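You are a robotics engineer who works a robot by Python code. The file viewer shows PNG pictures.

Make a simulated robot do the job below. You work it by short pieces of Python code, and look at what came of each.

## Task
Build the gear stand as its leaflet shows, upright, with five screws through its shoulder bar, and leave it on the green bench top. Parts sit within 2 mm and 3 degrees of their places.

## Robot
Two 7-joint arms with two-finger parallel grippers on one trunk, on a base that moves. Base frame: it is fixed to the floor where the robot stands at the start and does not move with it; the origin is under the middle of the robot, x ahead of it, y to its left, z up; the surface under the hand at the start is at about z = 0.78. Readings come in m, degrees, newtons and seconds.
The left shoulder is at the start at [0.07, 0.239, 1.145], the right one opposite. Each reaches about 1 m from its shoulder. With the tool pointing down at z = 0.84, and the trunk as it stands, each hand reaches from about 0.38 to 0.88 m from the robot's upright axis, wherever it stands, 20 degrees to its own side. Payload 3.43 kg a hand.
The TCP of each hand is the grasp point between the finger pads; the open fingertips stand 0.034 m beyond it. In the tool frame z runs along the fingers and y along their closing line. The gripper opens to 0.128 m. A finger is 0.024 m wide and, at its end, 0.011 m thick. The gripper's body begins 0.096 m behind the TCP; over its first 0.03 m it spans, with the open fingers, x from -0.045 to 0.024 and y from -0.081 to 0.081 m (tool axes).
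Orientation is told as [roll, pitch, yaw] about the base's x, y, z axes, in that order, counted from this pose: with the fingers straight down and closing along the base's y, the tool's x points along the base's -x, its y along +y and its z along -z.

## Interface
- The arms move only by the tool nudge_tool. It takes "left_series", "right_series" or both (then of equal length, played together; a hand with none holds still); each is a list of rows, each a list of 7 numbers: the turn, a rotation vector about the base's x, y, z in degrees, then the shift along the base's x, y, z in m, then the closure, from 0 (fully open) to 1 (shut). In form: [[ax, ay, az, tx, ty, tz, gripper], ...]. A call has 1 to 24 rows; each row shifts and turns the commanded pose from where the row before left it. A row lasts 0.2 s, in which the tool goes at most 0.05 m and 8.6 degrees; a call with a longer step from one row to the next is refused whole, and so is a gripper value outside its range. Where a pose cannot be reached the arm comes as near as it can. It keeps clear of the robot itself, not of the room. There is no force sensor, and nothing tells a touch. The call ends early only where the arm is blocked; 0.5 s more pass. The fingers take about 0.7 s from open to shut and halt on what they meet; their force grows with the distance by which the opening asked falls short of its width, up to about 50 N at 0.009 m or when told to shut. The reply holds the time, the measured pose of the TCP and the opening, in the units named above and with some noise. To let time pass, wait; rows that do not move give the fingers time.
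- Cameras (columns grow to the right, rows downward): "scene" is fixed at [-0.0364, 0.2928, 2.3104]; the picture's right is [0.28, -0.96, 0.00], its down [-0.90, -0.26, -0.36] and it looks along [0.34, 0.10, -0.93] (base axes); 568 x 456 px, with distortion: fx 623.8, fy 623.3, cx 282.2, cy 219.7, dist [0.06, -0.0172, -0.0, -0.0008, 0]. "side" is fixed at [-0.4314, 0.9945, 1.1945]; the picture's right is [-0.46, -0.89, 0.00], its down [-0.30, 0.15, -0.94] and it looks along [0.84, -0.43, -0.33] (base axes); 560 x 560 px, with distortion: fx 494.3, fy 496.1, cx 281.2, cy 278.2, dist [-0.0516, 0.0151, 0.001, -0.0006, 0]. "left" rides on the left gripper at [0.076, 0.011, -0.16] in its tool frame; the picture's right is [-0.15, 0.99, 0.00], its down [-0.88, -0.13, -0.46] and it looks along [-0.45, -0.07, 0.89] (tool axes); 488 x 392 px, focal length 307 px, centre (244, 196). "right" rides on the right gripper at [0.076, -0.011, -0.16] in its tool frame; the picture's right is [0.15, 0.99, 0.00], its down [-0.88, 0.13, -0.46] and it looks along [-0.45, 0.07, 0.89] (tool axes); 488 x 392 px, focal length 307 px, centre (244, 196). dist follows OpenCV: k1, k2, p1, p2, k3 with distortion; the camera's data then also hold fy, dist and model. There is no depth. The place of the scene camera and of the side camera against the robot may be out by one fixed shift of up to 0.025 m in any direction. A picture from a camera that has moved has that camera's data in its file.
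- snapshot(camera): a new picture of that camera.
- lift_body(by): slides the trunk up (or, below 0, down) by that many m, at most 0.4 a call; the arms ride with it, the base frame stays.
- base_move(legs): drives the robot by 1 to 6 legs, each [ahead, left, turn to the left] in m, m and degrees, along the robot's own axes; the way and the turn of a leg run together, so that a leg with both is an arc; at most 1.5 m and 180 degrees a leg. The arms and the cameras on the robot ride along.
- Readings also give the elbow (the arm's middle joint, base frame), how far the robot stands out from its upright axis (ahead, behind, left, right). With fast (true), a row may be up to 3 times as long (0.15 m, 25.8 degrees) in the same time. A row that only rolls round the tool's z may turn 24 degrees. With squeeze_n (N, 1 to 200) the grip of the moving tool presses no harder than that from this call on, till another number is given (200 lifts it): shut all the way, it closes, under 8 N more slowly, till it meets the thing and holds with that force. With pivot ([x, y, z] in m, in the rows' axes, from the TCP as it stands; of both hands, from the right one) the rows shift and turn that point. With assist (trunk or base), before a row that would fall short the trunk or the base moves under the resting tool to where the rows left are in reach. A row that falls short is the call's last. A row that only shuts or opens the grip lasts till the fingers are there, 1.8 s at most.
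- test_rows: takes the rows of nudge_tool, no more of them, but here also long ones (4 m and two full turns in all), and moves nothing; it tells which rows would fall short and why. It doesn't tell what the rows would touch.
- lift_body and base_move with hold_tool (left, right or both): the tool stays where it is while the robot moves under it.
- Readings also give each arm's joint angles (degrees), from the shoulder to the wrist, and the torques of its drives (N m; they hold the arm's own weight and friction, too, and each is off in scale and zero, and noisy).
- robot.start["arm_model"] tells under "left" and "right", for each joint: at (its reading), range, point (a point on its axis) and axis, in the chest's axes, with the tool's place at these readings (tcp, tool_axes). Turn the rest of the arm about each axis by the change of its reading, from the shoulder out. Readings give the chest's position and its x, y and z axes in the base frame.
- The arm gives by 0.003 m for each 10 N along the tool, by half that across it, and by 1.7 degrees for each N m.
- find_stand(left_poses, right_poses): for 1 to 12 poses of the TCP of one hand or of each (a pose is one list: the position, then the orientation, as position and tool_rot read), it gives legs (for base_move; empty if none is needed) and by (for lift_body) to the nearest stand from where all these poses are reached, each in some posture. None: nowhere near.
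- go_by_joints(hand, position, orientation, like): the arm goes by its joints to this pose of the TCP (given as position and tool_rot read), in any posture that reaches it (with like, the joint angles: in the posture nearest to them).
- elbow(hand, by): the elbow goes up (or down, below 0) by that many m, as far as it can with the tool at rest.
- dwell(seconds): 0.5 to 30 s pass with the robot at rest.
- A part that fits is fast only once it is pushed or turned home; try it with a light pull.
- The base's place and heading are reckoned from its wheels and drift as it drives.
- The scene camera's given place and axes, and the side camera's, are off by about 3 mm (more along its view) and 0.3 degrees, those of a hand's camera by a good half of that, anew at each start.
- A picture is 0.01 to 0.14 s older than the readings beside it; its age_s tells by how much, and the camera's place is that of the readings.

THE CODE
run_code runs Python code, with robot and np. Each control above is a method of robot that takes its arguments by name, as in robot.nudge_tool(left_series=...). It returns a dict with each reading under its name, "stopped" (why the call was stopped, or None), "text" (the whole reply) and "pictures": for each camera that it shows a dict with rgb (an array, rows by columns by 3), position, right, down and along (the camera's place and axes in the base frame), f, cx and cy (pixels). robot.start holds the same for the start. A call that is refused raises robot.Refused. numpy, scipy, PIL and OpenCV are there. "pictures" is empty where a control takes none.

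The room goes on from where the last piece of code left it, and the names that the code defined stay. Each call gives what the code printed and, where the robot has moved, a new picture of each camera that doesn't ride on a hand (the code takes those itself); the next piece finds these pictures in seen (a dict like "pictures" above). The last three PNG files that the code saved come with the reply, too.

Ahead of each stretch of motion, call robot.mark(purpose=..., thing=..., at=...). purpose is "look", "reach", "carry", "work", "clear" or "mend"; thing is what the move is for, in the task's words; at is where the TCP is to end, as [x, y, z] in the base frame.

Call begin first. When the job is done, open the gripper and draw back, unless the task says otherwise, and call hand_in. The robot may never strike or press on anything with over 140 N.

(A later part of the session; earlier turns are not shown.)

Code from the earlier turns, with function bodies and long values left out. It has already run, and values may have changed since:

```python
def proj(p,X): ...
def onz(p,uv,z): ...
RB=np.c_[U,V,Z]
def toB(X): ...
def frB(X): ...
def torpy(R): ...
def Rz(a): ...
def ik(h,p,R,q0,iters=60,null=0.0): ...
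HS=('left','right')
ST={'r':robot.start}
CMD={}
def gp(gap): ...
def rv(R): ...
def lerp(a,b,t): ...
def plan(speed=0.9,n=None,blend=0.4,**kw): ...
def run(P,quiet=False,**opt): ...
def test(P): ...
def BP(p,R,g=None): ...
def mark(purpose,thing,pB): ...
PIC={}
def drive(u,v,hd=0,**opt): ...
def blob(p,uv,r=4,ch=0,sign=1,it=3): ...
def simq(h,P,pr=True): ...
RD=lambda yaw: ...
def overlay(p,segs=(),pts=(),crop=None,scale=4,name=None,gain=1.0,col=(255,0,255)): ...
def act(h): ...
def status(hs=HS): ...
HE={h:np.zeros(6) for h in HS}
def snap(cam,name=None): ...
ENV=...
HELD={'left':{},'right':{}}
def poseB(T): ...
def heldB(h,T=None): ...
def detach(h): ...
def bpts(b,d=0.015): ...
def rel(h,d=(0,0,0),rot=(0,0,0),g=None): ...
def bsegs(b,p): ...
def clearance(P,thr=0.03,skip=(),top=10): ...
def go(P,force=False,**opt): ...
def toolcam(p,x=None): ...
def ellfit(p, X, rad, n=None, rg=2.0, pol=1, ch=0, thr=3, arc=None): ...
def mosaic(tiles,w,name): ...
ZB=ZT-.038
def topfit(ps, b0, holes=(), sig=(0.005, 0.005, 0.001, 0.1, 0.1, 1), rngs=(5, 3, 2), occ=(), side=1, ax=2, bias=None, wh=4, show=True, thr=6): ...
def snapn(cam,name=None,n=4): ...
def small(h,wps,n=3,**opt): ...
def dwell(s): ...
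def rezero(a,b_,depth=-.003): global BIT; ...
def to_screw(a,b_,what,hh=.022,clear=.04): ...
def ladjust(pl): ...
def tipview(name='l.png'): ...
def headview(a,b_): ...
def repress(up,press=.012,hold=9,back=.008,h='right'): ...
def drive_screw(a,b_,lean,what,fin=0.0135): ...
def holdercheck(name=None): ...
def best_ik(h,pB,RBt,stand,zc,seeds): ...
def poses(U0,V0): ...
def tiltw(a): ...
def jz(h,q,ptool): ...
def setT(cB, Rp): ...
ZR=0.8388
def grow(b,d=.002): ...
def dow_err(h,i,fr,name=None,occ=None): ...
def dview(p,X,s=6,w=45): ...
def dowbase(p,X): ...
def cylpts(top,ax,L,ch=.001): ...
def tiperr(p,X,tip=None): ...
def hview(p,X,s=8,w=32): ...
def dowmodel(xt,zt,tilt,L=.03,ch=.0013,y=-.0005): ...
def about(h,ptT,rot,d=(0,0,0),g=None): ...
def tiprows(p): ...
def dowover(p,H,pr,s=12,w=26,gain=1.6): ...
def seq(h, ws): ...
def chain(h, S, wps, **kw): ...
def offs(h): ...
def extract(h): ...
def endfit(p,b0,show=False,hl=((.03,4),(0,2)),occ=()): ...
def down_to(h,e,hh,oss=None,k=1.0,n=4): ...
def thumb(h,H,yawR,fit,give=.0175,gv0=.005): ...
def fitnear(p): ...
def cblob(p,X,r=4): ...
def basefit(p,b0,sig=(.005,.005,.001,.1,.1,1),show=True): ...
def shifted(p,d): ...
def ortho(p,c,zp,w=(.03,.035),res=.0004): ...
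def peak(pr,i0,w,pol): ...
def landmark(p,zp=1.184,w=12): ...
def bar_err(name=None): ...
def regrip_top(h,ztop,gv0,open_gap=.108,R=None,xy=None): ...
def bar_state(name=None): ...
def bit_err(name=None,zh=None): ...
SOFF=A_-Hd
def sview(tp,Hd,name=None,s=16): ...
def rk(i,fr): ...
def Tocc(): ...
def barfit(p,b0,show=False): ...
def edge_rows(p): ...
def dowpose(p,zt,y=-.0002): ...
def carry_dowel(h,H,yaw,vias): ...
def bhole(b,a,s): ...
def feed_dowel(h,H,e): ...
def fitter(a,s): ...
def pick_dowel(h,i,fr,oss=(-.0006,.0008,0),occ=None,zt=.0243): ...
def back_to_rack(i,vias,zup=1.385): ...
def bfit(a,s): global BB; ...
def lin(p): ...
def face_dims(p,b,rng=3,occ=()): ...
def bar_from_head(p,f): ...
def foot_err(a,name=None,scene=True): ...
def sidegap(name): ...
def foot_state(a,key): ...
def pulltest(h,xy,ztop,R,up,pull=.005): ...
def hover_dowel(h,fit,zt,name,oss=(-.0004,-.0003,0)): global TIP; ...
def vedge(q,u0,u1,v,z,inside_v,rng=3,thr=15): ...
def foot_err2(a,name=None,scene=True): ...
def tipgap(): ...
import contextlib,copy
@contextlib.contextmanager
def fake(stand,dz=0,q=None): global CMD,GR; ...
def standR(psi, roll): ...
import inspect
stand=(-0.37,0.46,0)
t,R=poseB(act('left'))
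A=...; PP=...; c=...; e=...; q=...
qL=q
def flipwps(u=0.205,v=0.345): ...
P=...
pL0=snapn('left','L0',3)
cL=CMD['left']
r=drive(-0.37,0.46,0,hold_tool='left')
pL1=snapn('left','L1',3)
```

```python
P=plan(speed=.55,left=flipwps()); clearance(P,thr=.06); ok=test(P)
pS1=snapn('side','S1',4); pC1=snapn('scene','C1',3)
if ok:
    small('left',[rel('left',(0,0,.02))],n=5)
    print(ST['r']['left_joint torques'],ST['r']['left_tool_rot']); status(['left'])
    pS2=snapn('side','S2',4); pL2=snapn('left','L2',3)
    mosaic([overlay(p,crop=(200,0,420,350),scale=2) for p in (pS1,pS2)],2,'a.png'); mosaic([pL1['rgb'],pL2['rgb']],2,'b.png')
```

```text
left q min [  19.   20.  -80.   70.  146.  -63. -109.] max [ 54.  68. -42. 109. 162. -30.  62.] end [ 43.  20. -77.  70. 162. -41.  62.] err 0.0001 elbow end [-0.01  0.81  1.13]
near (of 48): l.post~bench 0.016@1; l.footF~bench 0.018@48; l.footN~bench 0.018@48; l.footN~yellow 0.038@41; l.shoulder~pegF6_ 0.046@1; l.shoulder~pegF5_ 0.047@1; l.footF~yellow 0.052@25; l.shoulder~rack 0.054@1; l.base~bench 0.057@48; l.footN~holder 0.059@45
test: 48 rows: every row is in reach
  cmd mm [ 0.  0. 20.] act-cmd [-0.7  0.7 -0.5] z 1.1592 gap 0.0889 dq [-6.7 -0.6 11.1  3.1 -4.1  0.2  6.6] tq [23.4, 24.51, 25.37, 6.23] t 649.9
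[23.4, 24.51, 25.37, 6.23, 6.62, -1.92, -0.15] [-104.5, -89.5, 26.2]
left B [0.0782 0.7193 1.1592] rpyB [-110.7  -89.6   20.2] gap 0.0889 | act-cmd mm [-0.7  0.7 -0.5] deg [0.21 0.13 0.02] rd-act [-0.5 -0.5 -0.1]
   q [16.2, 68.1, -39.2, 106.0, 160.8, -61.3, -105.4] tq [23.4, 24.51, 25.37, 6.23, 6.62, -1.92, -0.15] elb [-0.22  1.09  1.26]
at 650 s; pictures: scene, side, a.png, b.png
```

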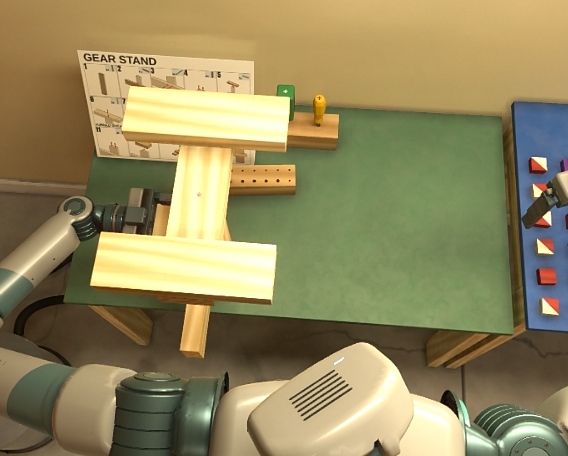

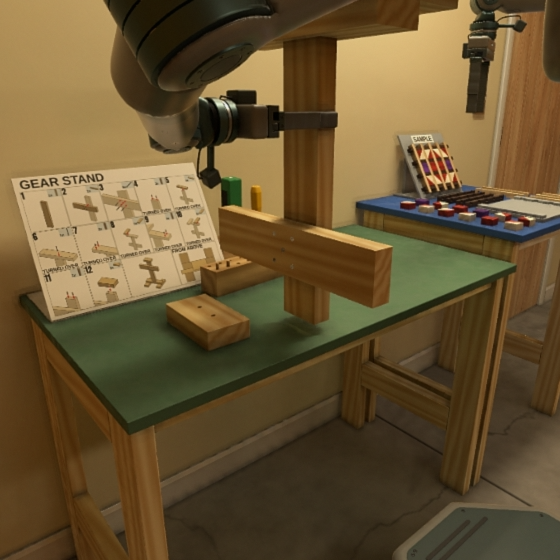

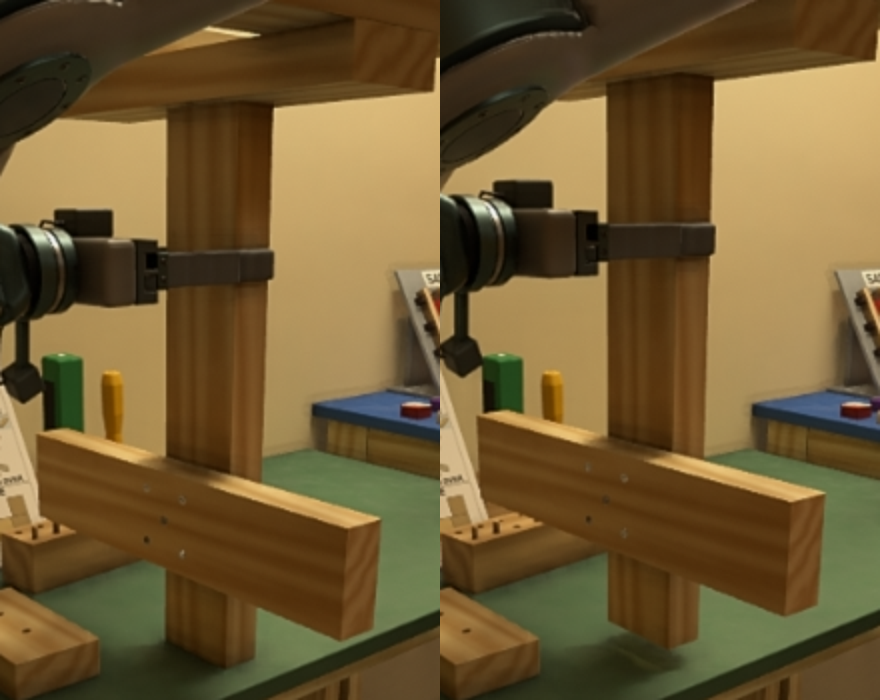

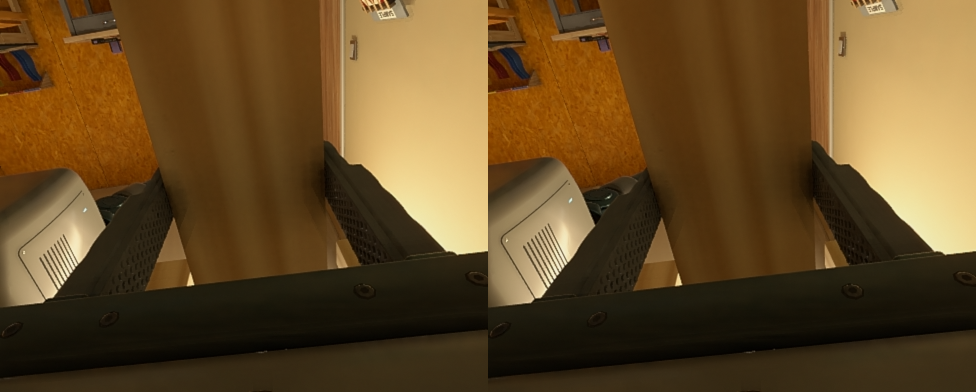

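```python
W=flipwps()
P=plan(n=24,left=[BP((0.085,0.705,1.19),standR(90,0))]+W[1:4])
print(max(np.linalg.norm(b[0]-a[0]) for a,b in zip(P['left'][:-1],P['left'][1:])),max(np.degrees(np.linalg.norm(rv(b[1]@a[1].T))) for a,b in zip(P['left'][:-1],P['left'][1:])))
go(P)
pL3=snapn('left','L3',2); pS3=snap('side'); pC3=snap('scene')
segs=lambda: [s for b in heldB('left').values() for s in boxsegs(b)] if 'boxsegs' in globals() else []
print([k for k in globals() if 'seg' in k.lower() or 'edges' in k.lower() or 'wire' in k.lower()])
mosaic([pL2['rgb'],pL3['rgb']],2,'b.png')
```

```text
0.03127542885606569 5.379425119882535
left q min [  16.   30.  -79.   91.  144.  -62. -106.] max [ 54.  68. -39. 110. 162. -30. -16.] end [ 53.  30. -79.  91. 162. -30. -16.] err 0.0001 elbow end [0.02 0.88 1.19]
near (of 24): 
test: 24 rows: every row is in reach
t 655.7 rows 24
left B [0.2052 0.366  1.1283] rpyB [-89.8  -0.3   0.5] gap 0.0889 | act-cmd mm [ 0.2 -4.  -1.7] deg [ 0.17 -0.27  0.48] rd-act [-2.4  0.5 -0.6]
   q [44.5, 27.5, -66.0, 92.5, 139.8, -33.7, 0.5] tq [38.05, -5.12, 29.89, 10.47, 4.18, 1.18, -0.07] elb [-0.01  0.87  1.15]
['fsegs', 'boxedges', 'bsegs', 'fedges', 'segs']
at 657 s; pictures: scene, side, b.png
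```

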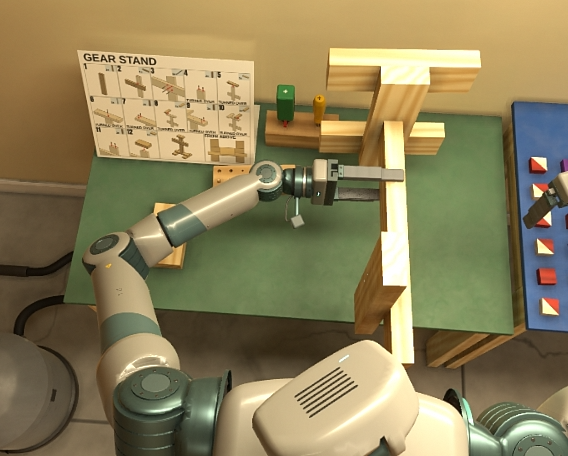

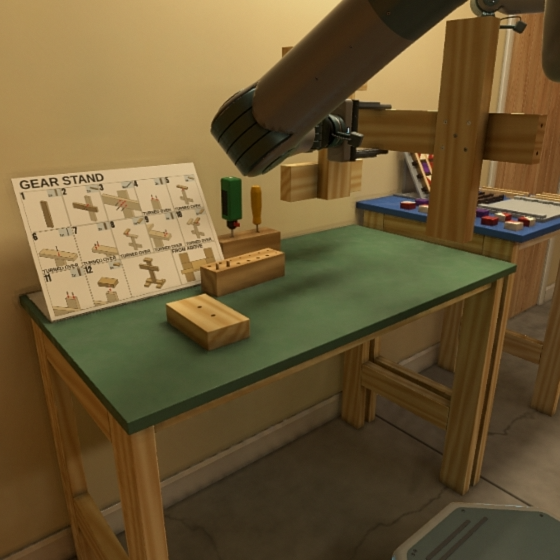

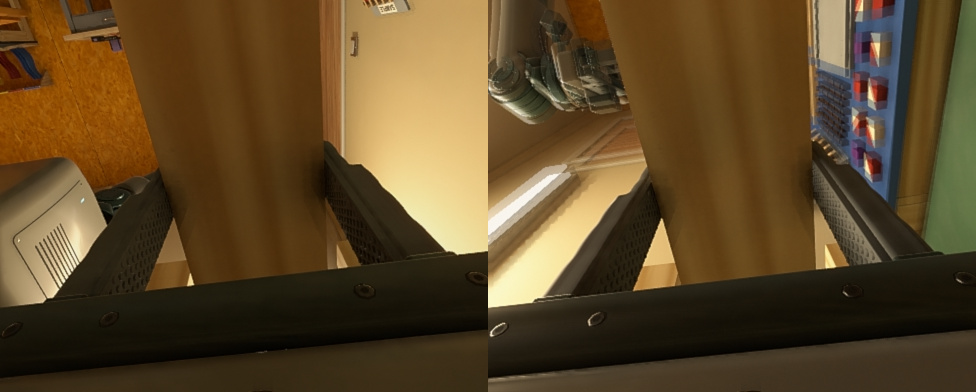

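```python
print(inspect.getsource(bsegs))
pL3=snapn('left','L3',2); pS3=snapn('side',None,2); pC3=snapn('scene',None,2); status(['left'])
r=robot.snapshot(camera='left'); print(r.keys()); print(r['text'][:600])
sg=[s for b in heldB('left').values() for s in bsegs(b)]
overlay(pC3,segs=sg,crop=(280,20,560,400),scale=3,name='a.png'); overlay(pS3,segs=sg,crop=(250,0,560,280),scale=3,name='b.png')
```

```text
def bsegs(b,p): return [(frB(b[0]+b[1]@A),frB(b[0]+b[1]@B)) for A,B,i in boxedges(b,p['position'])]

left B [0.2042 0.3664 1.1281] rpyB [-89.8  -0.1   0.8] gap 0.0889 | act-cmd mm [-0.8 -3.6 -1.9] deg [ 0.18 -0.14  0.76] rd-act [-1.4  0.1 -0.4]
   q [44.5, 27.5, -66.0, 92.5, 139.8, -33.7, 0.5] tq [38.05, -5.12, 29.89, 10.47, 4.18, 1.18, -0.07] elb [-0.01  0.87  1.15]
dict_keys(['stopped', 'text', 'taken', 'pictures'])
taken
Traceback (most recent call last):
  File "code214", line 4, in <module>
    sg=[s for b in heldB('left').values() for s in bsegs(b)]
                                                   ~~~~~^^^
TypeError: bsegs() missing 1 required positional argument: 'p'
at 662 s; pictures: none, as the robot has not moved
```

```python
SG=lambda p,B=None:[s for b in (B or heldB('left').values()) for s in bsegs(b,p)]
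ps=[snap('left') for i in range(3)]
for p in ps: print(toB(p['pp'][0]),torpy(RB.T@p['pp'][1]).round(2))
pS4=snap('side'); pC4=snap('scene')
overlay(pC4,segs=SG(pC4),crop=(280,20,560,400),scale=3,name='a.png'); overlay(pS4,segs=SG(pS4),crop=(250,0,560,280),scale=3,name='b.png'); mosaic([pL3['rgb'],ps[-1]['rgb']],2,'c.png')
```

```text
[0.2033 0.3669 1.1286] [-90.03   0.1   -0.87]
[0.202  0.3667 1.1289] [-89.92  -0.26   0.48]
[0.2068 0.3649 1.1289] [-89.75   0.19   0.98]
at 667 s; pictures: a.png, b.png, c.png
```

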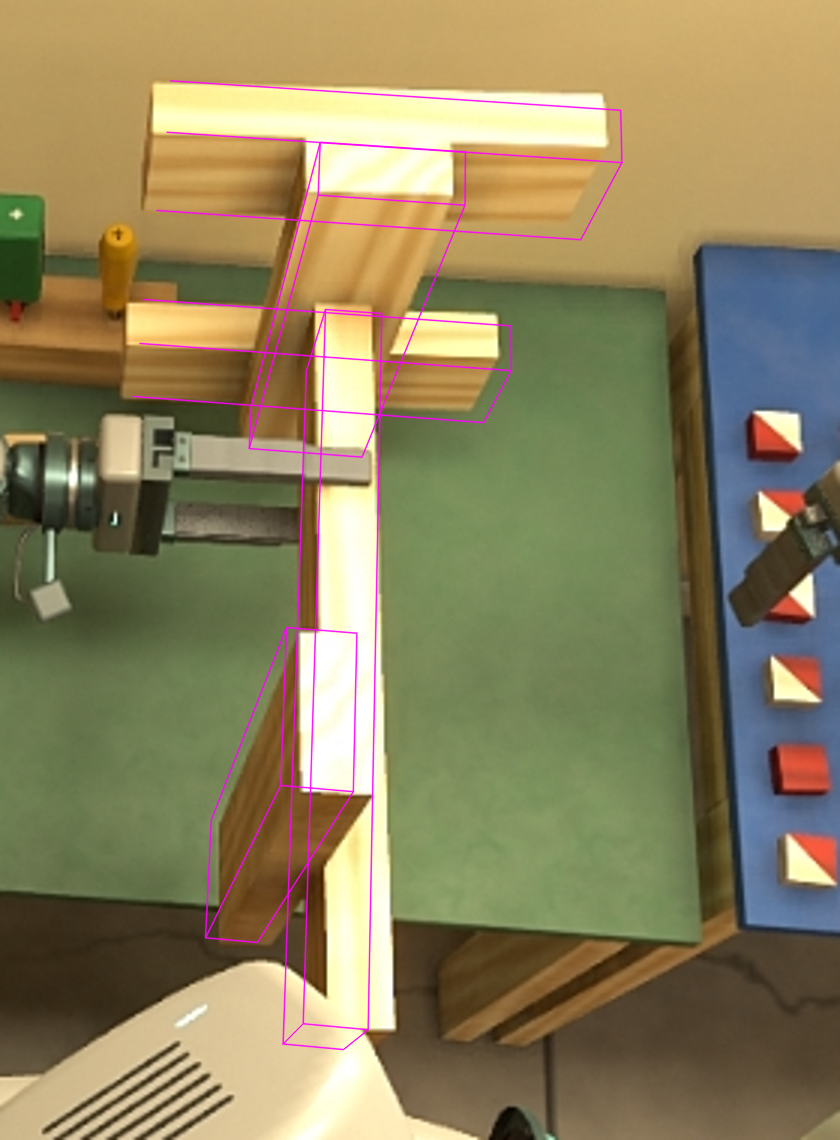

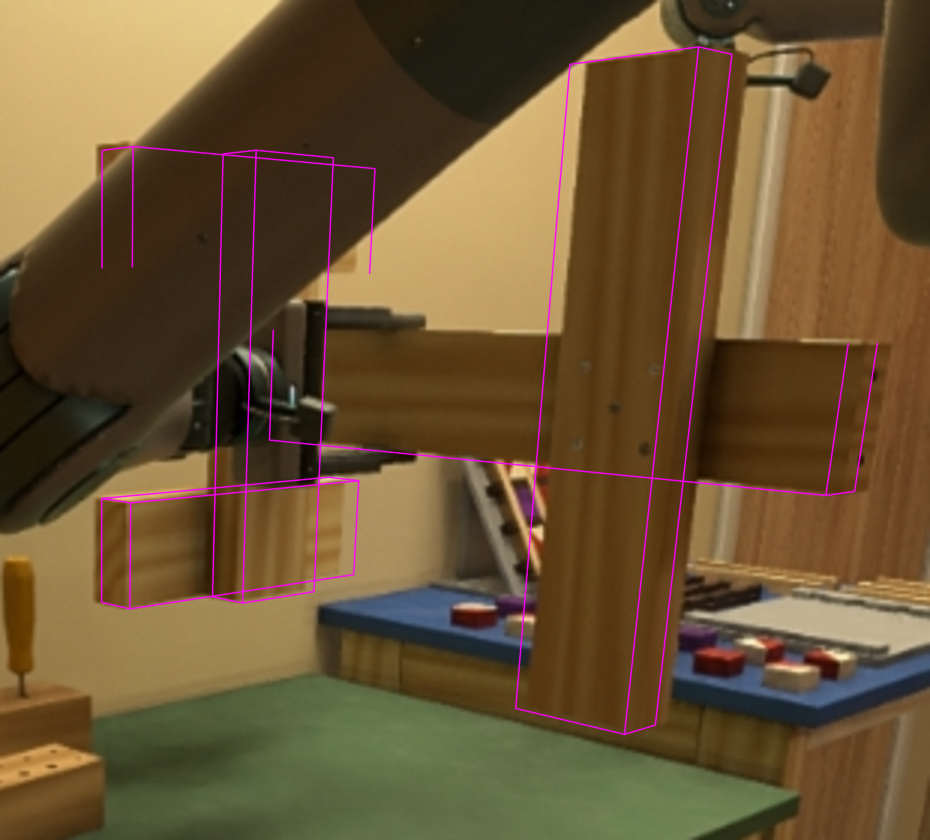

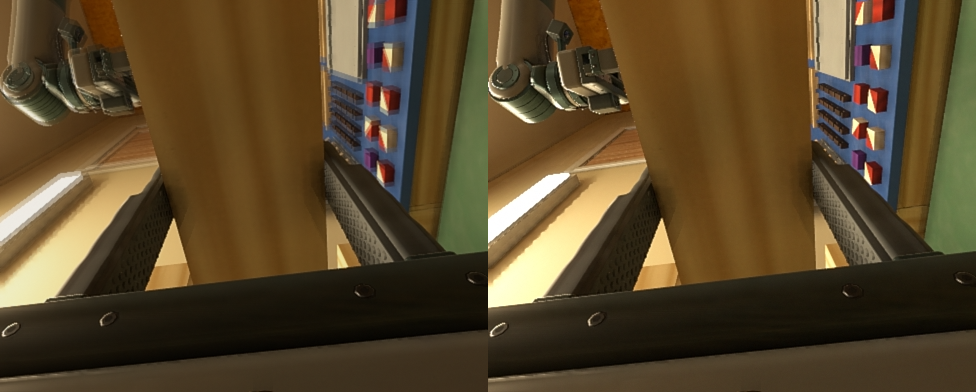

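```python
W=flipwps(); P=plan(n=22,left=W[4:]); run(P)
ps=[snap('left') for i in range(2)]
for p in ps: print(toB(p['pp'][0]),torpy(RB.T@p['pp'][1]).round(2))
pS4=snap('side'); pC4=snap('scene')
overlay(pC4,segs=SG(pC4),crop=(250,20,560,400),scale=3,name='a.png'); overlay(pS4,segs=SG(pS4),crop=(250,0,560,330),scale=3,name='b.png')
```

```text
t 673.9 rows 22
left B [0.2052 0.3423 0.9975] rpyB [-95.6  89.4  -5.3] gap 0.0889 | act-cmd mm [ 0.2 -2.7 -2.5] deg [-0.06 -0.64  0.28] rd-act [-0.4 -0.7  0.1]
   q [35.3, 17.4, -61.5, 71.5, 140.9, -45.1, 73.0] tq [36.16, -9.71, 22.49, 11.89, 5.35, -1.89, -0.06] elb [-0.04  0.8   1.09]
[0.2056 0.3438 0.9981] [-99.23  89.29  -9.04]
[0.2056 0.3438 0.9981] [-99.23  89.29  -9.04]
at 674 s; pictures: scene, side, a.png, b.png
```

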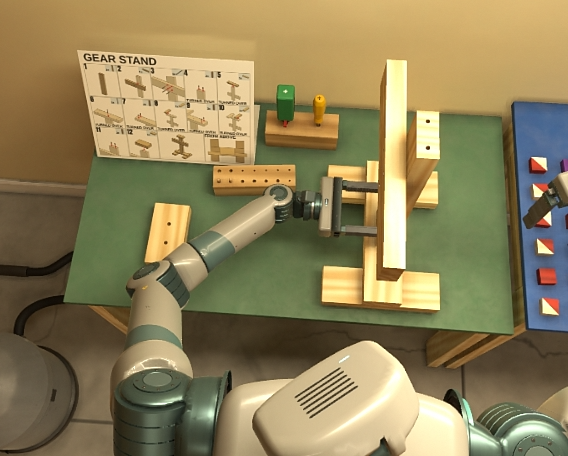

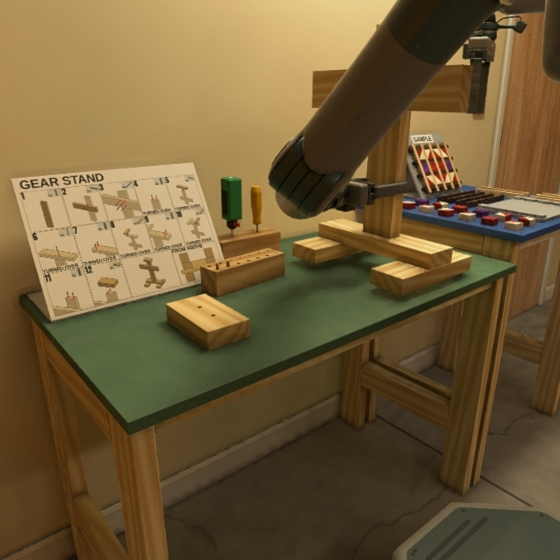

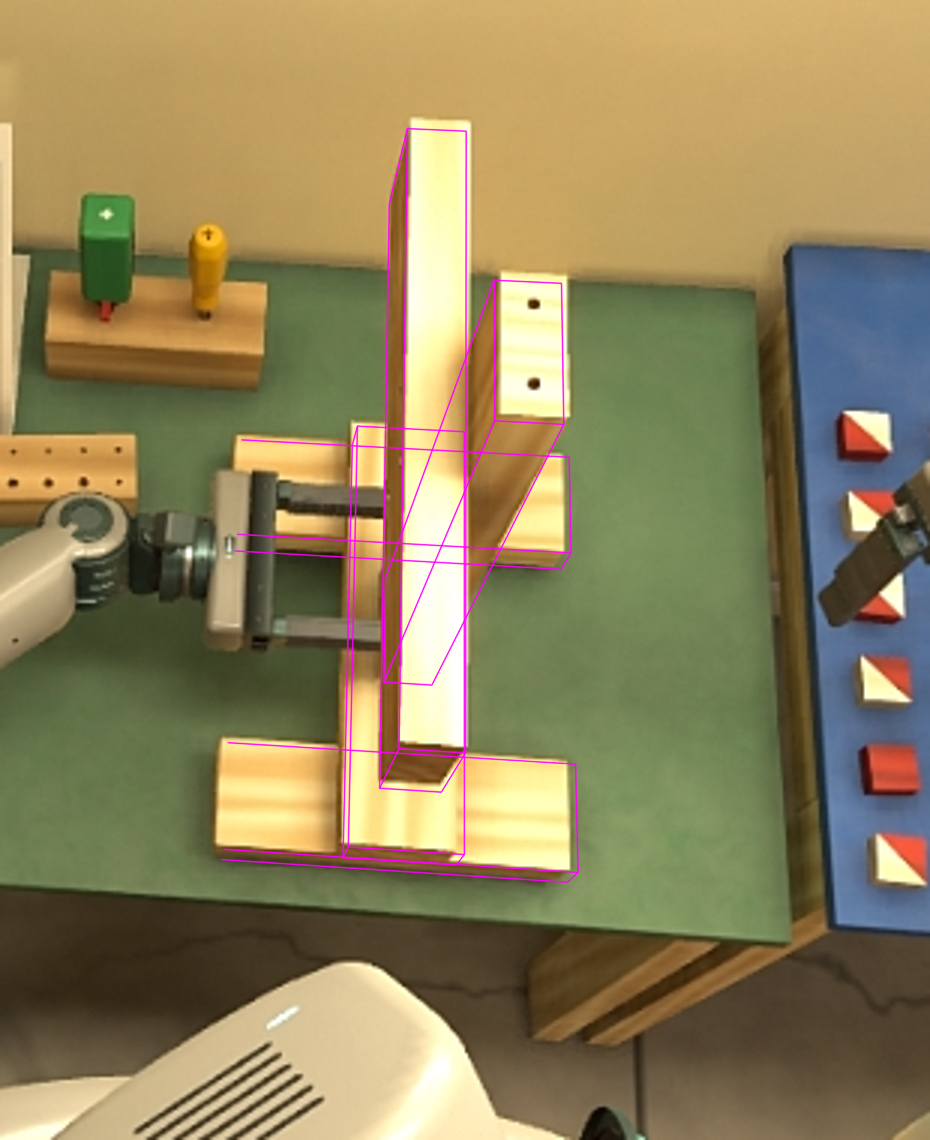

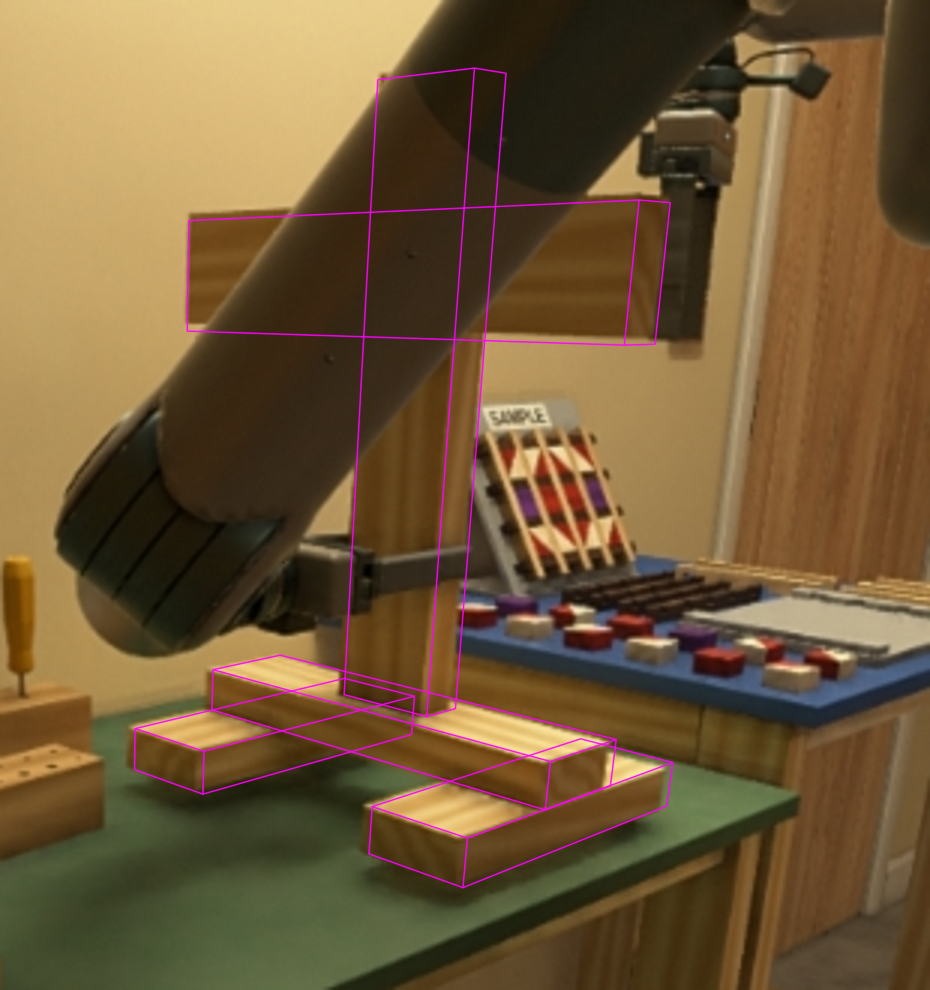

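```python
small('left',[rel('left',(0.01,0,-.009)),rel('left',(0.01,0,-.020))],n=8); status(['left']); print(ST['r']['left_joint torques'])
for n,b in heldB('left').items(): print(n,b[0].round(4))
```

```text
cmd mm [ 10.  -0. -20.] act-cmd [-0.  -2.7 -0.5] z 0.9795 gap 0.0889 dq [-1.  -3.   3.6 -5.9 -2.8 -4.6 -0.1] tq [33.6, -10.95, 19.13, 10.63] t 676.3
left B [0.215  0.3423 0.9795] rpyB [ 162.3   89.9 -107.8] gap 0.0889 | act-cmd mm [-0.  -2.7 -0.5] deg [-0.09  0.03 -0.09] rd-act [ 0.3 -0.5 -0.7]
   q [34.3, 14.4, -57.9, 65.6, 138.1, -49.7, 72.9] tq [33.6, -10.95, 19.13, 10.63, 4.78, -1.89, -0.32] elb [-0.04  0.78  1.08]
[33.6, -10.95, 19.13, 10.63, 4.78, -1.89, -0.32]
post [0.2142 0.3251 1.095 ]
shoulder [0.2141 0.3642 1.1944]
base [0.2141 0.3226 0.8359]
footN [0.3496 0.3221 0.7978]
footF [0.0786 0.3223 0.7979]
at 676 s; pictures: scene, side
```

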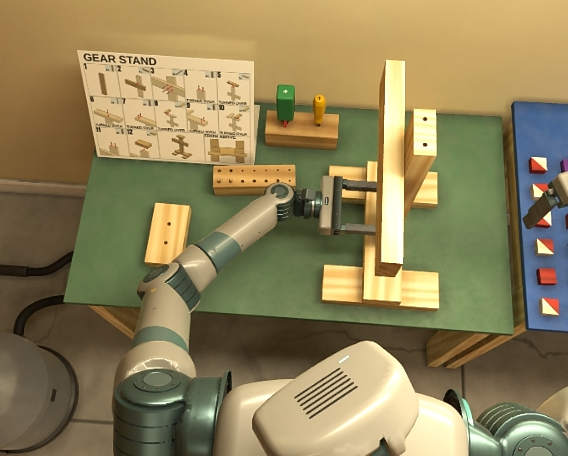

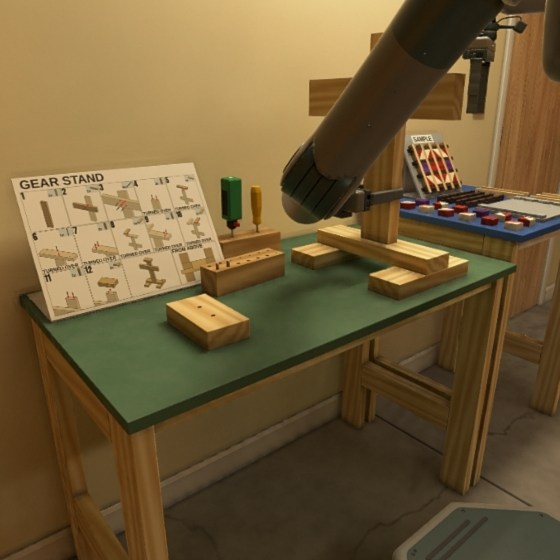

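```python
small('left',[rel('left',(0,-.001,-.0045))],n=3); status(['left']); print(ST['r']['left_joint torques'])
```

```text
cmd mm [ 0.  -1.  -4.5] act-cmd [-0.2 -2.1  4. ] z 0.9795 gap 0.0889 dq [ 0.1 -0.2  0.  -0.4 -0.1 -0.1  0. ] tq [29.94, -8.77, 13.2, 8.02] t 677.2
left B [0.2148 0.3419 0.9795] rpyB [ 161.9   89.9 -108.1] gap 0.0889 | act-cmd mm [-0.2 -2.1  4. ] deg [-0.09  0.03 -0.04] rd-act [ 0.3 -0.5 -0.7]
   q [34.4, 14.2, -57.9, 65.2, 138.0, -49.8, 72.9] tq [29.94, -8.77, 13.2, 8.02, 3.29, -1.19, -0.09] elb [-0.04  0.78  1.08]
[29.94, -8.77, 13.2, 8.02, 3.29, -1.19, -0.09]
at 677 s; pictures: scene, side
```

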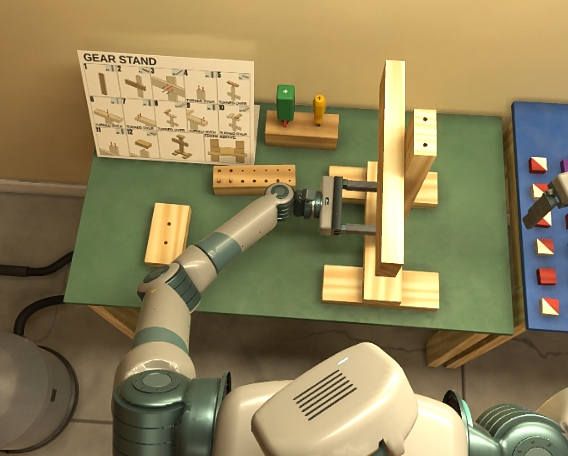

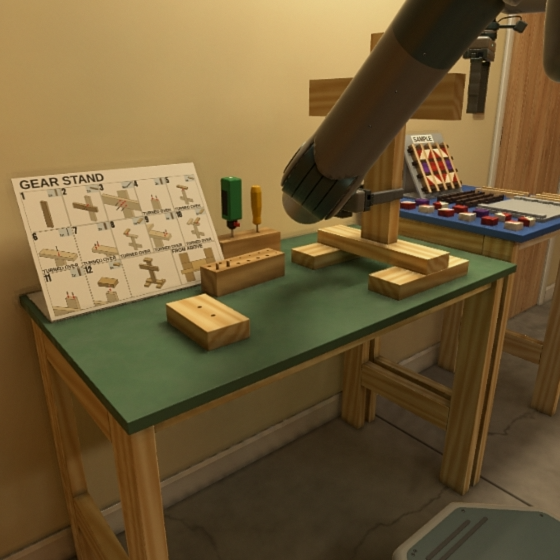

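```python
print(HE); 
for cam in HS:
    p=snap(cam); q=toolcam(p)
    print(cam,proj(q,[[0,0,.0243],[0,0,.0543],[0,0,.034],[.012,0,.034],[0,.004,.04],[0,-.004,.04]]).round(2))
print(SOFF)
print([k for k in PIC.keys()])
```

```text
{'left': array([-0.0001, -0.0009,  0.0034, -0.0022, -0.0006,  0.0014]), 'right': array([-0.0021, -0.0003, -0.0007, -0.0032, -0.002 ,  0.0005])}
left [[244.86 173.66]
 [244.66 157.45]
 [244.79 167.95]
 [242.05 150.88]
 [250.55 163.84]
 [238.96 165.48]]
right [[244.26 167.91]
 [244.12 152.51]
 [244.21 162.49]
 [246.9  145.52]
 [249.89 160.16]
 [238.45 158.57]]
[0.0019 0.0017 0.    ]
['L0', 'R0', 'L1', 'R1', 'S1', 'D1', 'L2', 'R2', 'R3', 'R4', 'L5', 'R5', 'L6', 'L7', 'L8', 'R8', 'L9', 'R9', 'L10', 'R10', 'L11', 'R11', 'L12', 'R12', 'L13', 'L14', 'L15', 'L16', 'L17', 'L18', 'L19', 'L20', 'R20', 'R21', 'R22', 'L23', 'R23', 'R24', 'R25', 'R26', 'R27', 'R28', 'R29', 'L30', 'R30', 'R31', 'R32', 'R33', 'R34', 'R35', 'L36', 'R36', 'L37', 'L38', 'L39', 'R39', 'L39b', 'L40', 'L41', 'L42', 'L43', 'L44', 'L45', 'L46', 'L50', 'L51', 'R51', 'R52', 'R53', 'R54', 'L55', 'R55', 'R60', 'L60', 'R70', 'L70', 'R71', 'L72', 'R72', 'L73', 'R73', 'L74', 'L75', 'L76', 'D76', 'S76', 'R74', 'R75', 'R76', 'R77', 'R78', 'R79', 'R80', 'R81', 'R82', 'R83', 'R84', 'R85', 'R86', 'R87', 'R88', 'R89', 'R90', 'R91', 'R92', 'R93', 'R94', 'R95', 'R96', 'R97', 'R98', 'R99', 'R100', 'R101', 'R102', 'R103', 'R104', 'R105', 'R106', 'R107', 'R108', 'S108', 'R109', 'S109', 'R110', 'R111', 'R112', 'R113', 'R114', 'R115', 'R116', 'S116', 'R117', 'S117', 'R118', 'S118', 'R119', 'S119', 'R120', 'D119', 'R121', 'R122', 'R123', 'R124', 'R125', 'R126', 'S126', 'R127', 'S127', 'R128', 'R129', 'S129', 'S0', 'C0', 'C1', 'S2', 'L3']
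at 677 s; pictures: none, as the robot has not moved
```

```python
HELDbak2=copy.deepcopy(HELD); ENVbak2=copy.deepcopy(ENV)
detach('left')
pc=snapn('scene','S130',4)
ZP=1.3395
b=ENV['post']; yaw=np.degrees(np.arctan2(b[1][1,1],b[1][0,1])); print(b,yaw)
PT=(np.array([0.2142,0.3245,ZP-.019]),np.eye(3),np.array([.0445,.019,.019]))
PT=topfit([lin(pc)],PT,sig=(.005,.005,.0001,.02,.02,1),rngs=(5,3,2),thr=4)
print(face_dims(lin(pc),PT))
for s in (-.025,.025):
    X=PT[0]+PT[1]@[s,0,.019]; uv=blob(pc,proj(pc,frB(X))[0],r=3); print(X,toB(onz(pc,uv,ZP)))
for n in ('footN','footF','shoulder'):
    bb=ENV[n]; print(n,bb[0].round(4),bb[1].round(3).tolist())
overlay(pc,segs=SG(pc,[ENV[n] for n in ('footN','footF','shoulder','base')]+[PT]),crop=(300,40,460,330),scale=4,name='a.png')
```

```text
(array([0.214 , 0.3248, 1.095 ]), array([[ 0.0004,  1.    , -0.0004],
       [ 0.0097,  0.0004,  1.    ],
       [ 1.    , -0.0004, -0.0097]]), array([0.24  , 0.0445, 0.019 ])) 0.02210090324112825
face [0.2171 0.3266 1.3205] d mm [2.9 2.1 0. ] deg [ 0.   -0.   -0.04] bias 0.17 med px 0.05 edges [(0, 20), (1, 10), (2, 20), (3, 10)]
[ 44.97 -44.83  19.22 -19.24]
[0.1921 0.3266 1.3395] [[0.1921 0.3269 1.3395]]
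[0.2421 0.3266 1.3395] [[0.2424 0.3266 1.3395]]
footN [0.3494 0.3219 0.7978] [[-0.0, 1.0, -0.0], [1.0, 0.0, -0.01], [-0.01, -0.0, -1.0]]
footF [0.0784 0.3218 0.7979] [[-0.0, 1.0, -0.0], [1.0, 0.0, -0.01], [-0.01, -0.0, -1.0]]
shoulder [0.2139 0.3638 1.1944] [[-1.0, 0.005, -0.0], [-0.0, 0.01, 1.0], [0.005, 1.0, -0.01]]
at 677 s; pictures: a.png
```

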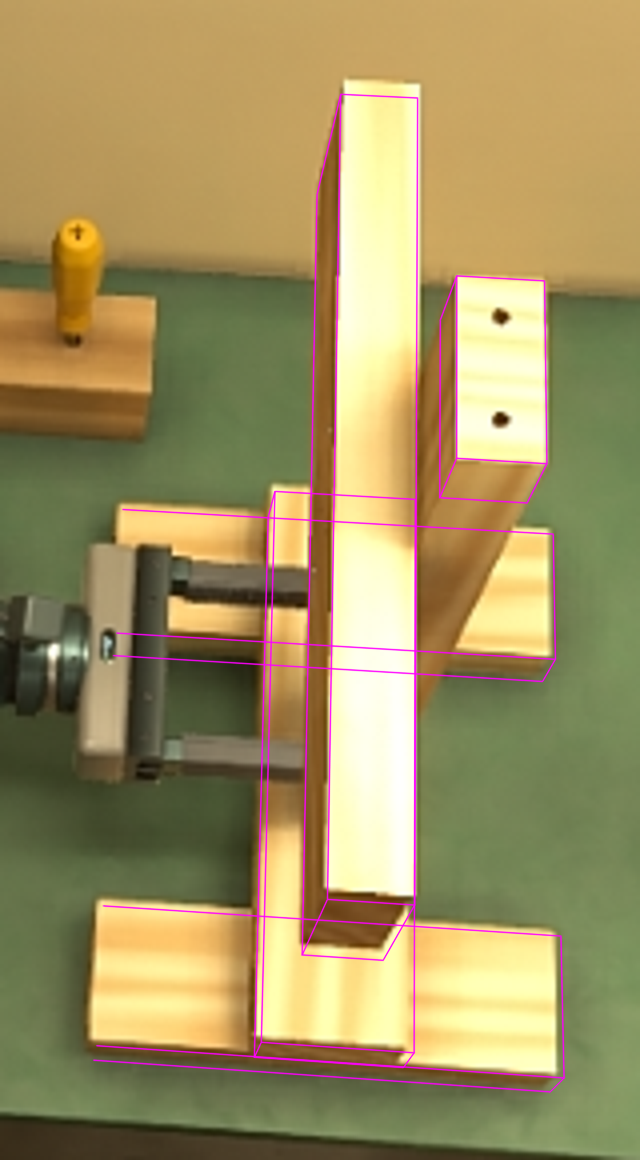

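```python
def setstand(c,yaw=0):
    Rr=Rz(yaw); c=np.array([c[0],c[1],0.])
    for n,o,hs in (('post',(0,0,ZP-.242),(.0445,.019,.242)),('shoulder',(0,.038,ZP-.1445),(.21,.019,.0445)),('base',(0,0,ZB+.057),(.18,.0445,.019)),('footN',(-.1355,0,ZB+.019),(.0445,.14,.019)),('footF',(.1355,0,ZB+.019),(.0445,.14,.019))):
        ENV[n]=(c+Rr@np.array(o),Rr,np.array(hs))
setstand((0.2152,0.3249))
PT=(np.array([0.2152,0.3249,ZP-.019]),np.eye(3),np.array([.0445,.019,.019]))
for k,p in PIC.items():
    if k[0]=='R' and 'tcp' in p and k[1:].isdigit() and int(k[1:])>=95:
        t,R=poseB(p['tcp']); print(k,t.round(3),'yaw %.0f'%torpy(R)[2],'gap',p['gap'])
print(rk(5,1),rk(6,1))
```

```text
R95 [0.359 0.348 0.823] yaw 90 gap 0.1215
R96 [0.359 0.347 0.822] yaw 90 gap 0.089
R97 [0.081 0.607 1.336] yaw 0 gap 0.089
R98 [0.079 0.704 1.328] yaw 0 gap 0.089
R99 [0.079 0.703 1.321] yaw 0 gap 0.089
R100 [0.079 0.706 1.345] yaw 0 gap 0.0002
R101 [0.076 0.703 1.418] yaw 5 gap 0.0063
R102 [0.077 0.705 1.392] yaw 5 gap 0.0063
R103 [0.078 0.703 1.382] yaw 5 gap 0.0063
R104 [0.079 0.704 1.35 ] yaw 5 gap 0.0063
R105 [0.078 0.705 1.349] yaw 5 gap 0.0303
R106 [0.437 0.588 0.957] yaw 0 gap 0.0796
R107 [0.494 0.591 0.959] yaw -0 gap 0.0796
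R108 [0.495 0.588 0.958] yaw -0 gap 0.0417
R109 [0.077 0.706 1.52 ] yaw 5 gap 0.0417
R110 [0.119 0.575 1.489] yaw 5 gap 0.0417
R111 [0.493 0.588 1.034] yaw -0 gap 0.0417
R112 [-0.059  0.729  1.39 ] yaw 5 gap 0.0063
R113 [-0.059  0.725  1.356] yaw 5 gap 0.0063
R114 [-0.057  0.728  1.356] yaw 5 gap 0.0063
R115 [-0.057  0.681  1.389] yaw 5 gap 0.0061
R116 [0.221 0.349 0.975] yaw 90 gap 0.1216
R117 [0.22  0.347 0.823] yaw 90 gap 0.1216
R118 [0.22  0.347 0.822] yaw 90 gap 0.0889
R119 [-0.057  0.703  1.365] yaw 90 gap 0.0889
R120 [-0.057  0.703  1.365] yaw 90 gap 0.0889
R121 [0.213 0.727 1.39 ] yaw 5 gap 0.0061
R122 [0.213 0.727 1.39 ] yaw 5 gap 0.0061
R123 [0.214 0.68  1.39 ] yaw 5 gap 0.0061
R124 [0.206 0.094 1.001] yaw 1 gap 0.1218
R125 [0.246 0.096 0.822] yaw 1 gap 0.1218
R126 [0.246 0.096 0.822] yaw 1 gap 0.0887
R127 [0.214 0.702 1.368] yaw 90 gap 0.0887
R128 [0.215 0.702 1.373] yaw 90 gap 0.0001
R129 [0.215 0.703 1.35 ] yaw 90 gap 0.0889
[0.3228 0.7174] [0.3201 0.7472]
at 677 s; pictures: none, as the robot has not moved
```

```python
h='left'
D=np.r_[rk(5,1),0.903]
a=(CMD[h][0],CMD[h][1],1.0); w0=rel(h,(0,0,.002),g=gp(.116))
c=toB(w0[0])
Rm=lerp((np.zeros(3),standR(90,180),0),(np.zeros(3),RD(4.9),0),.45)[1]
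P=chain(h,[a,(a[0],a[1],gp(.116))],[BP((c[0],0.415,0.985),standR(90,180)),BP((0.25,0.56,0.99),Rm,gp(.06)),BP((D[0]-.005,D[1]-.01,0.95),RD(4.9),gp(.022)),BP(D,RD(4.9),gp(.022))],speed=.85)
ok=clearance(P,thr=.05); test(P)
```

```text
left q min [ 34.  14. -90.  63.  76. -79.  43.] max [ 68.  33. -56.  72. 140. -51.  73.] end [ 66.  31. -90.  66.  76. -70.  43.] err 0.0000 elbow end [0.06 0.89 1.26]
near (of 21): l.tip~post 0.013@1; l.fin~post 0.015@1; l.tip~pegF6_ 0.023@21; l.tip~rack 0.030@21; l.tip~pegF5_ 0.042@21
test: 21 rows: every row is in reach
at 677 s; pictures: scene, side
```

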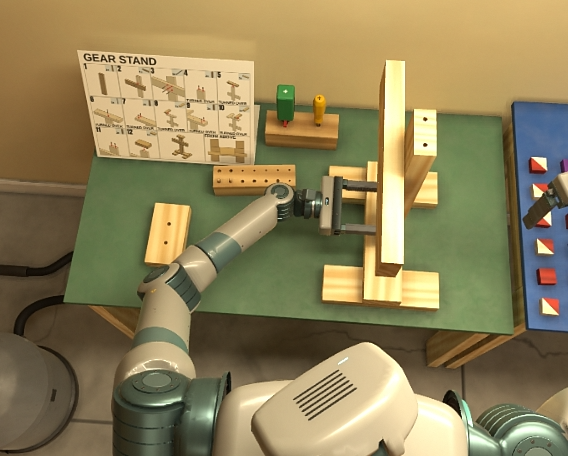

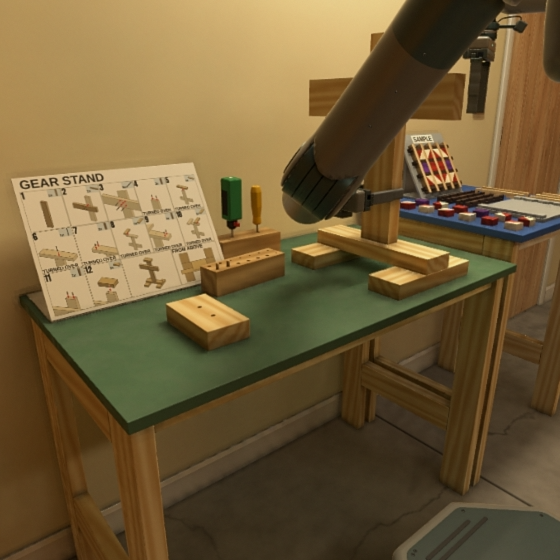

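```python
print(ENV['pegF5_'],ENV['pegF6_'])
mark('clear','gear stand',(c[0],0.415,0.985)); run({h:P[h][:2]},True)
mark('reach','dowel',D-[0,0,.027]); run({h:P[h][1:]})
p,X,d,rb=dow_err(h,5,1,'L130',occ=[]); Y=dowbase(p,X)
overlay(p,segs=bsegs(rb,p),pts=[frB(X)],scale=2,name='a.png',gain=1.3)
```

```text
(array([0.322 , 0.7141, 0.845 ]), array([[1., 0., 0.],
       [0., 1., 0.],
       [0., 0., 1.]]), array([0.004, 0.004, 0.007])) (array([0.3194, 0.744 , 0.845 ]), array([[1., 0., 0.],
       [0., 1., 0.],
       [0., 0., 1.]]), array([0.004, 0.004, 0.007]))
t 683.4 rows 20
left B [0.3205 0.7162 0.9032] rpyB [-0.3  0.1  4.5] gap 0.0227 | act-cmd mm [-2.3 -1.2  0.2] deg [-0.27  0.1  -0.35] rd-act [-0.2 -0.8 -0.4]
   q [65.6, 31.3, -90.0, 67.8, 75.0, -70.4, 44.0] tq [26.73, 5.86, 11.06, 0.23, 0.11, -0.08, -0.03] elb [0.05 0.89 1.26]
rack moved [-1.2 -0.1 -0. ] dowel top in tool mm [-1.6  1.3 51.4]
  rim: shift [ 0.1 -5.2  0. ] score 0.236 top in tool [-1.3 -3.8 51.4]
at 683 s; pictures: scene, side, a.png
```

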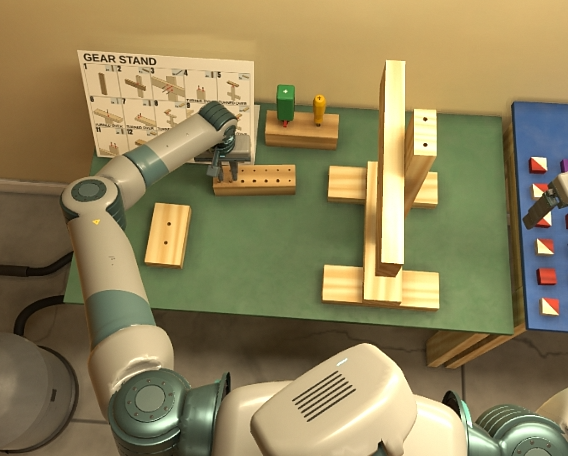

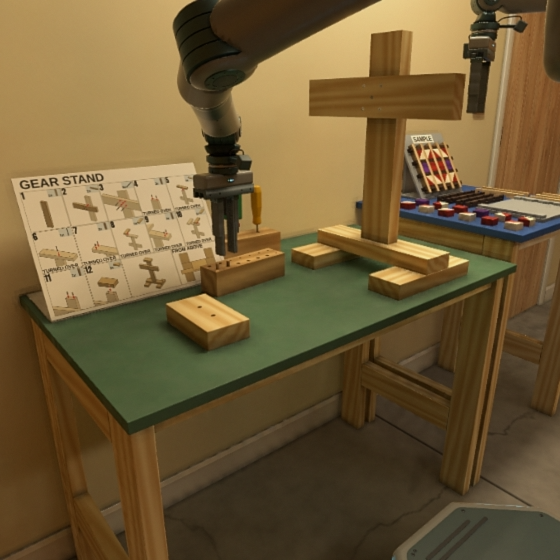

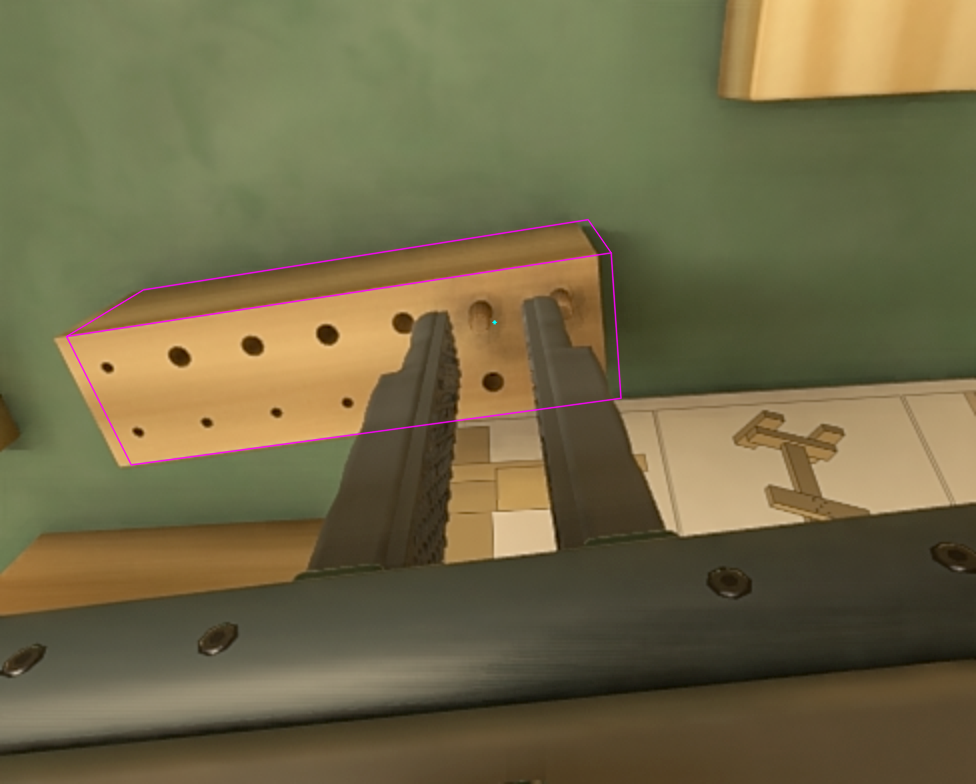

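```python
b0=ENV['rack']; b1=(b0[0]+[-.001,-.005,0],b0[1],b0[2])
rb=topfit([p],b1,sig=(.004,.004,.0004,.05,.05,1),rngs=(6,3,2),thr=4)
print('total',(rb[0]-b0[0])*1000,np.degrees(rv(rb[1]@b0[1].T)))
print(face_dims(lin(p),rb))
pc=snapn('scene',None,4); rs=topfit([lin(pc)],b0,sig=(.004,.004,.0001,.02,.02,1),rngs=(3,2,2),thr=4)
for i in range(5):
    X=rb[0]+rb[1]@[-.015,-.09+.03*i,0]; X[2]=ZR; e=ellfit(p,frB(X),.004 if i else .002)
    if e: print(i,((toB(e[2])-X)*1000).round(2),e[1])
overlay(p,segs=bsegs(rb,p)+bsegs(ENV['cap'],p),scale=2,name='a.png',gain=1.3)
```

```text
face [0.3426 0.6538 0.8091] d mm [ 0.2 -0.2 -0.1] deg [ 0.01 -0.   -0.35] bias 0.22 med px 0.03 edges [(0, 13), (1, 100), (2, 31), (3, 53)]
total [-0.7585 -5.2384 -0.1293] [ 0.0072 -0.0023 -0.3543]
[  30.05  -30.11  104.97 -105.09]
face [0.3445 0.657  0.8092] d mm [ 1.2 -2.   0. ] deg [ 0.    0.   -0.08] bias -0.04 med px 0.09 edges [(0, 8), (1, 34), (2, 10), (3, 30)]
0 [-0.12  0.16  0.  ] 0.0022099290228679213
1 [-0.15  0.15  0.  ] 0.0042593621512707625
2 [-0.14  0.09  0.  ] 0.004223729711778276
3 [-0.15  0.09  0.  ] 0.004263142696692606
4 [-0.27 -0.07  0.  ] 0.004192342782570654
at 683 s; pictures: a.png
```

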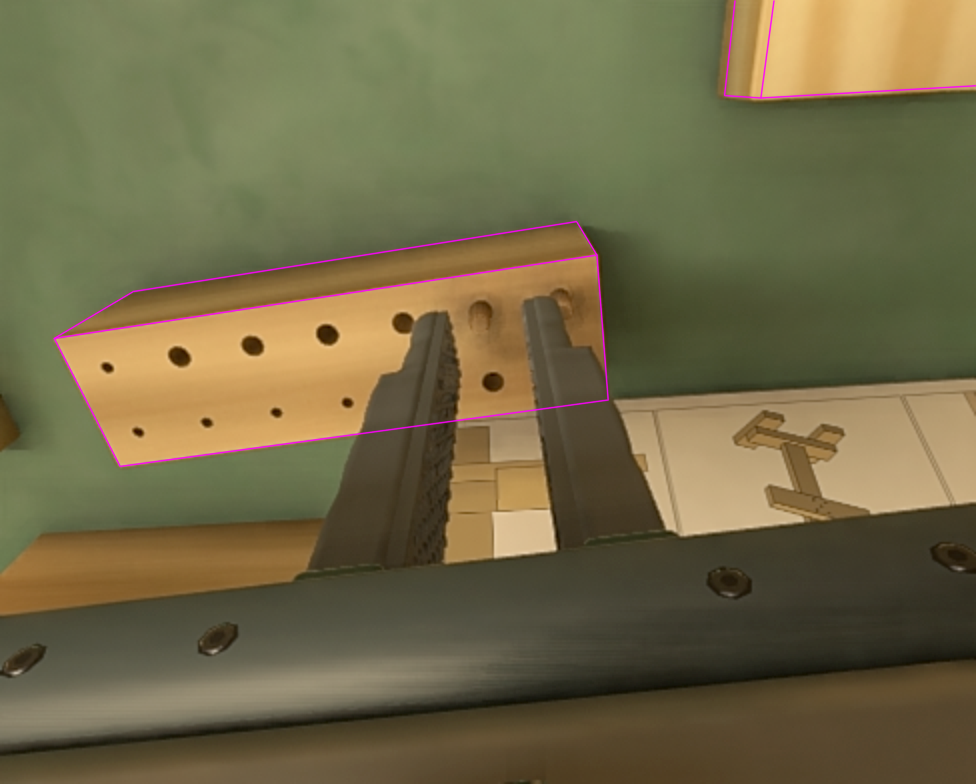

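```python
ENV['rack']=rb
for i in (5,6): ENV['pegF%d_'%i]=(np.r_[rk(i,1),0.845],np.eye(3),np.array([.004,.004,.007]))
PT=(np.array([0.215,0.3238,ZP-.019]),np.eye(3),np.array([.0445,.019,.019])); setstand(PT[0])
dt=pick_dowel(h,5,1,oss=(-.001,0,0),occ=[]); print(dt); status([h])
pg=snapn(h,'L131',4); overlay(pg,crop=(204,120,284,200),scale=8,name='a.png',gain=1.4)
```

```text
rack moved [ 0. -0. -0.] dowel top in tool mm [-1.7 -3.9 51.4]
  rim: shift [-0.4  0.   0. ] score 0.237 top in tool [-1.3 -3.8 51.4]
  cmd mm [  0.7  -4.9 -27. ] act-cmd [-1.7 -0.2  0.5] z 0.8765 gap 0.0227 dq [-2.  -2.1  0.1 -4.1 -0.8  2.1 -1.6] tq [26.82, 4.26, 10.9, -0.42] t 685.2
rack moved [-0.2  0.  -0.3] dowel top in tool mm [-0.4 -0.  24.7]
  rim: shift [-0.6 -0.   0. ] score 0.173 top in tool [ 0.2 -0.  24.7]
gap 0.0062
[-0.0001 -0.      0.0247]
left B [0.322  0.7121 0.8765] rpyB [-0.   0.1  4.6] gap 0.0062 | act-cmd mm [-1.5 -0.4  0.5] deg [-0.05  0.09 -0.28] rd-act [-0.1 -0.7  0.2]
   q [63.6, 29.1, -89.9, 63.5, 74.3, -68.4, 42.3] tq [27.66, 4.24, 10.49, -0.1, 0.19, -0.11, -0.09] elb [0.05 0.88 1.25]
at 686 s; pictures: scene, side, c.png, a.png
```

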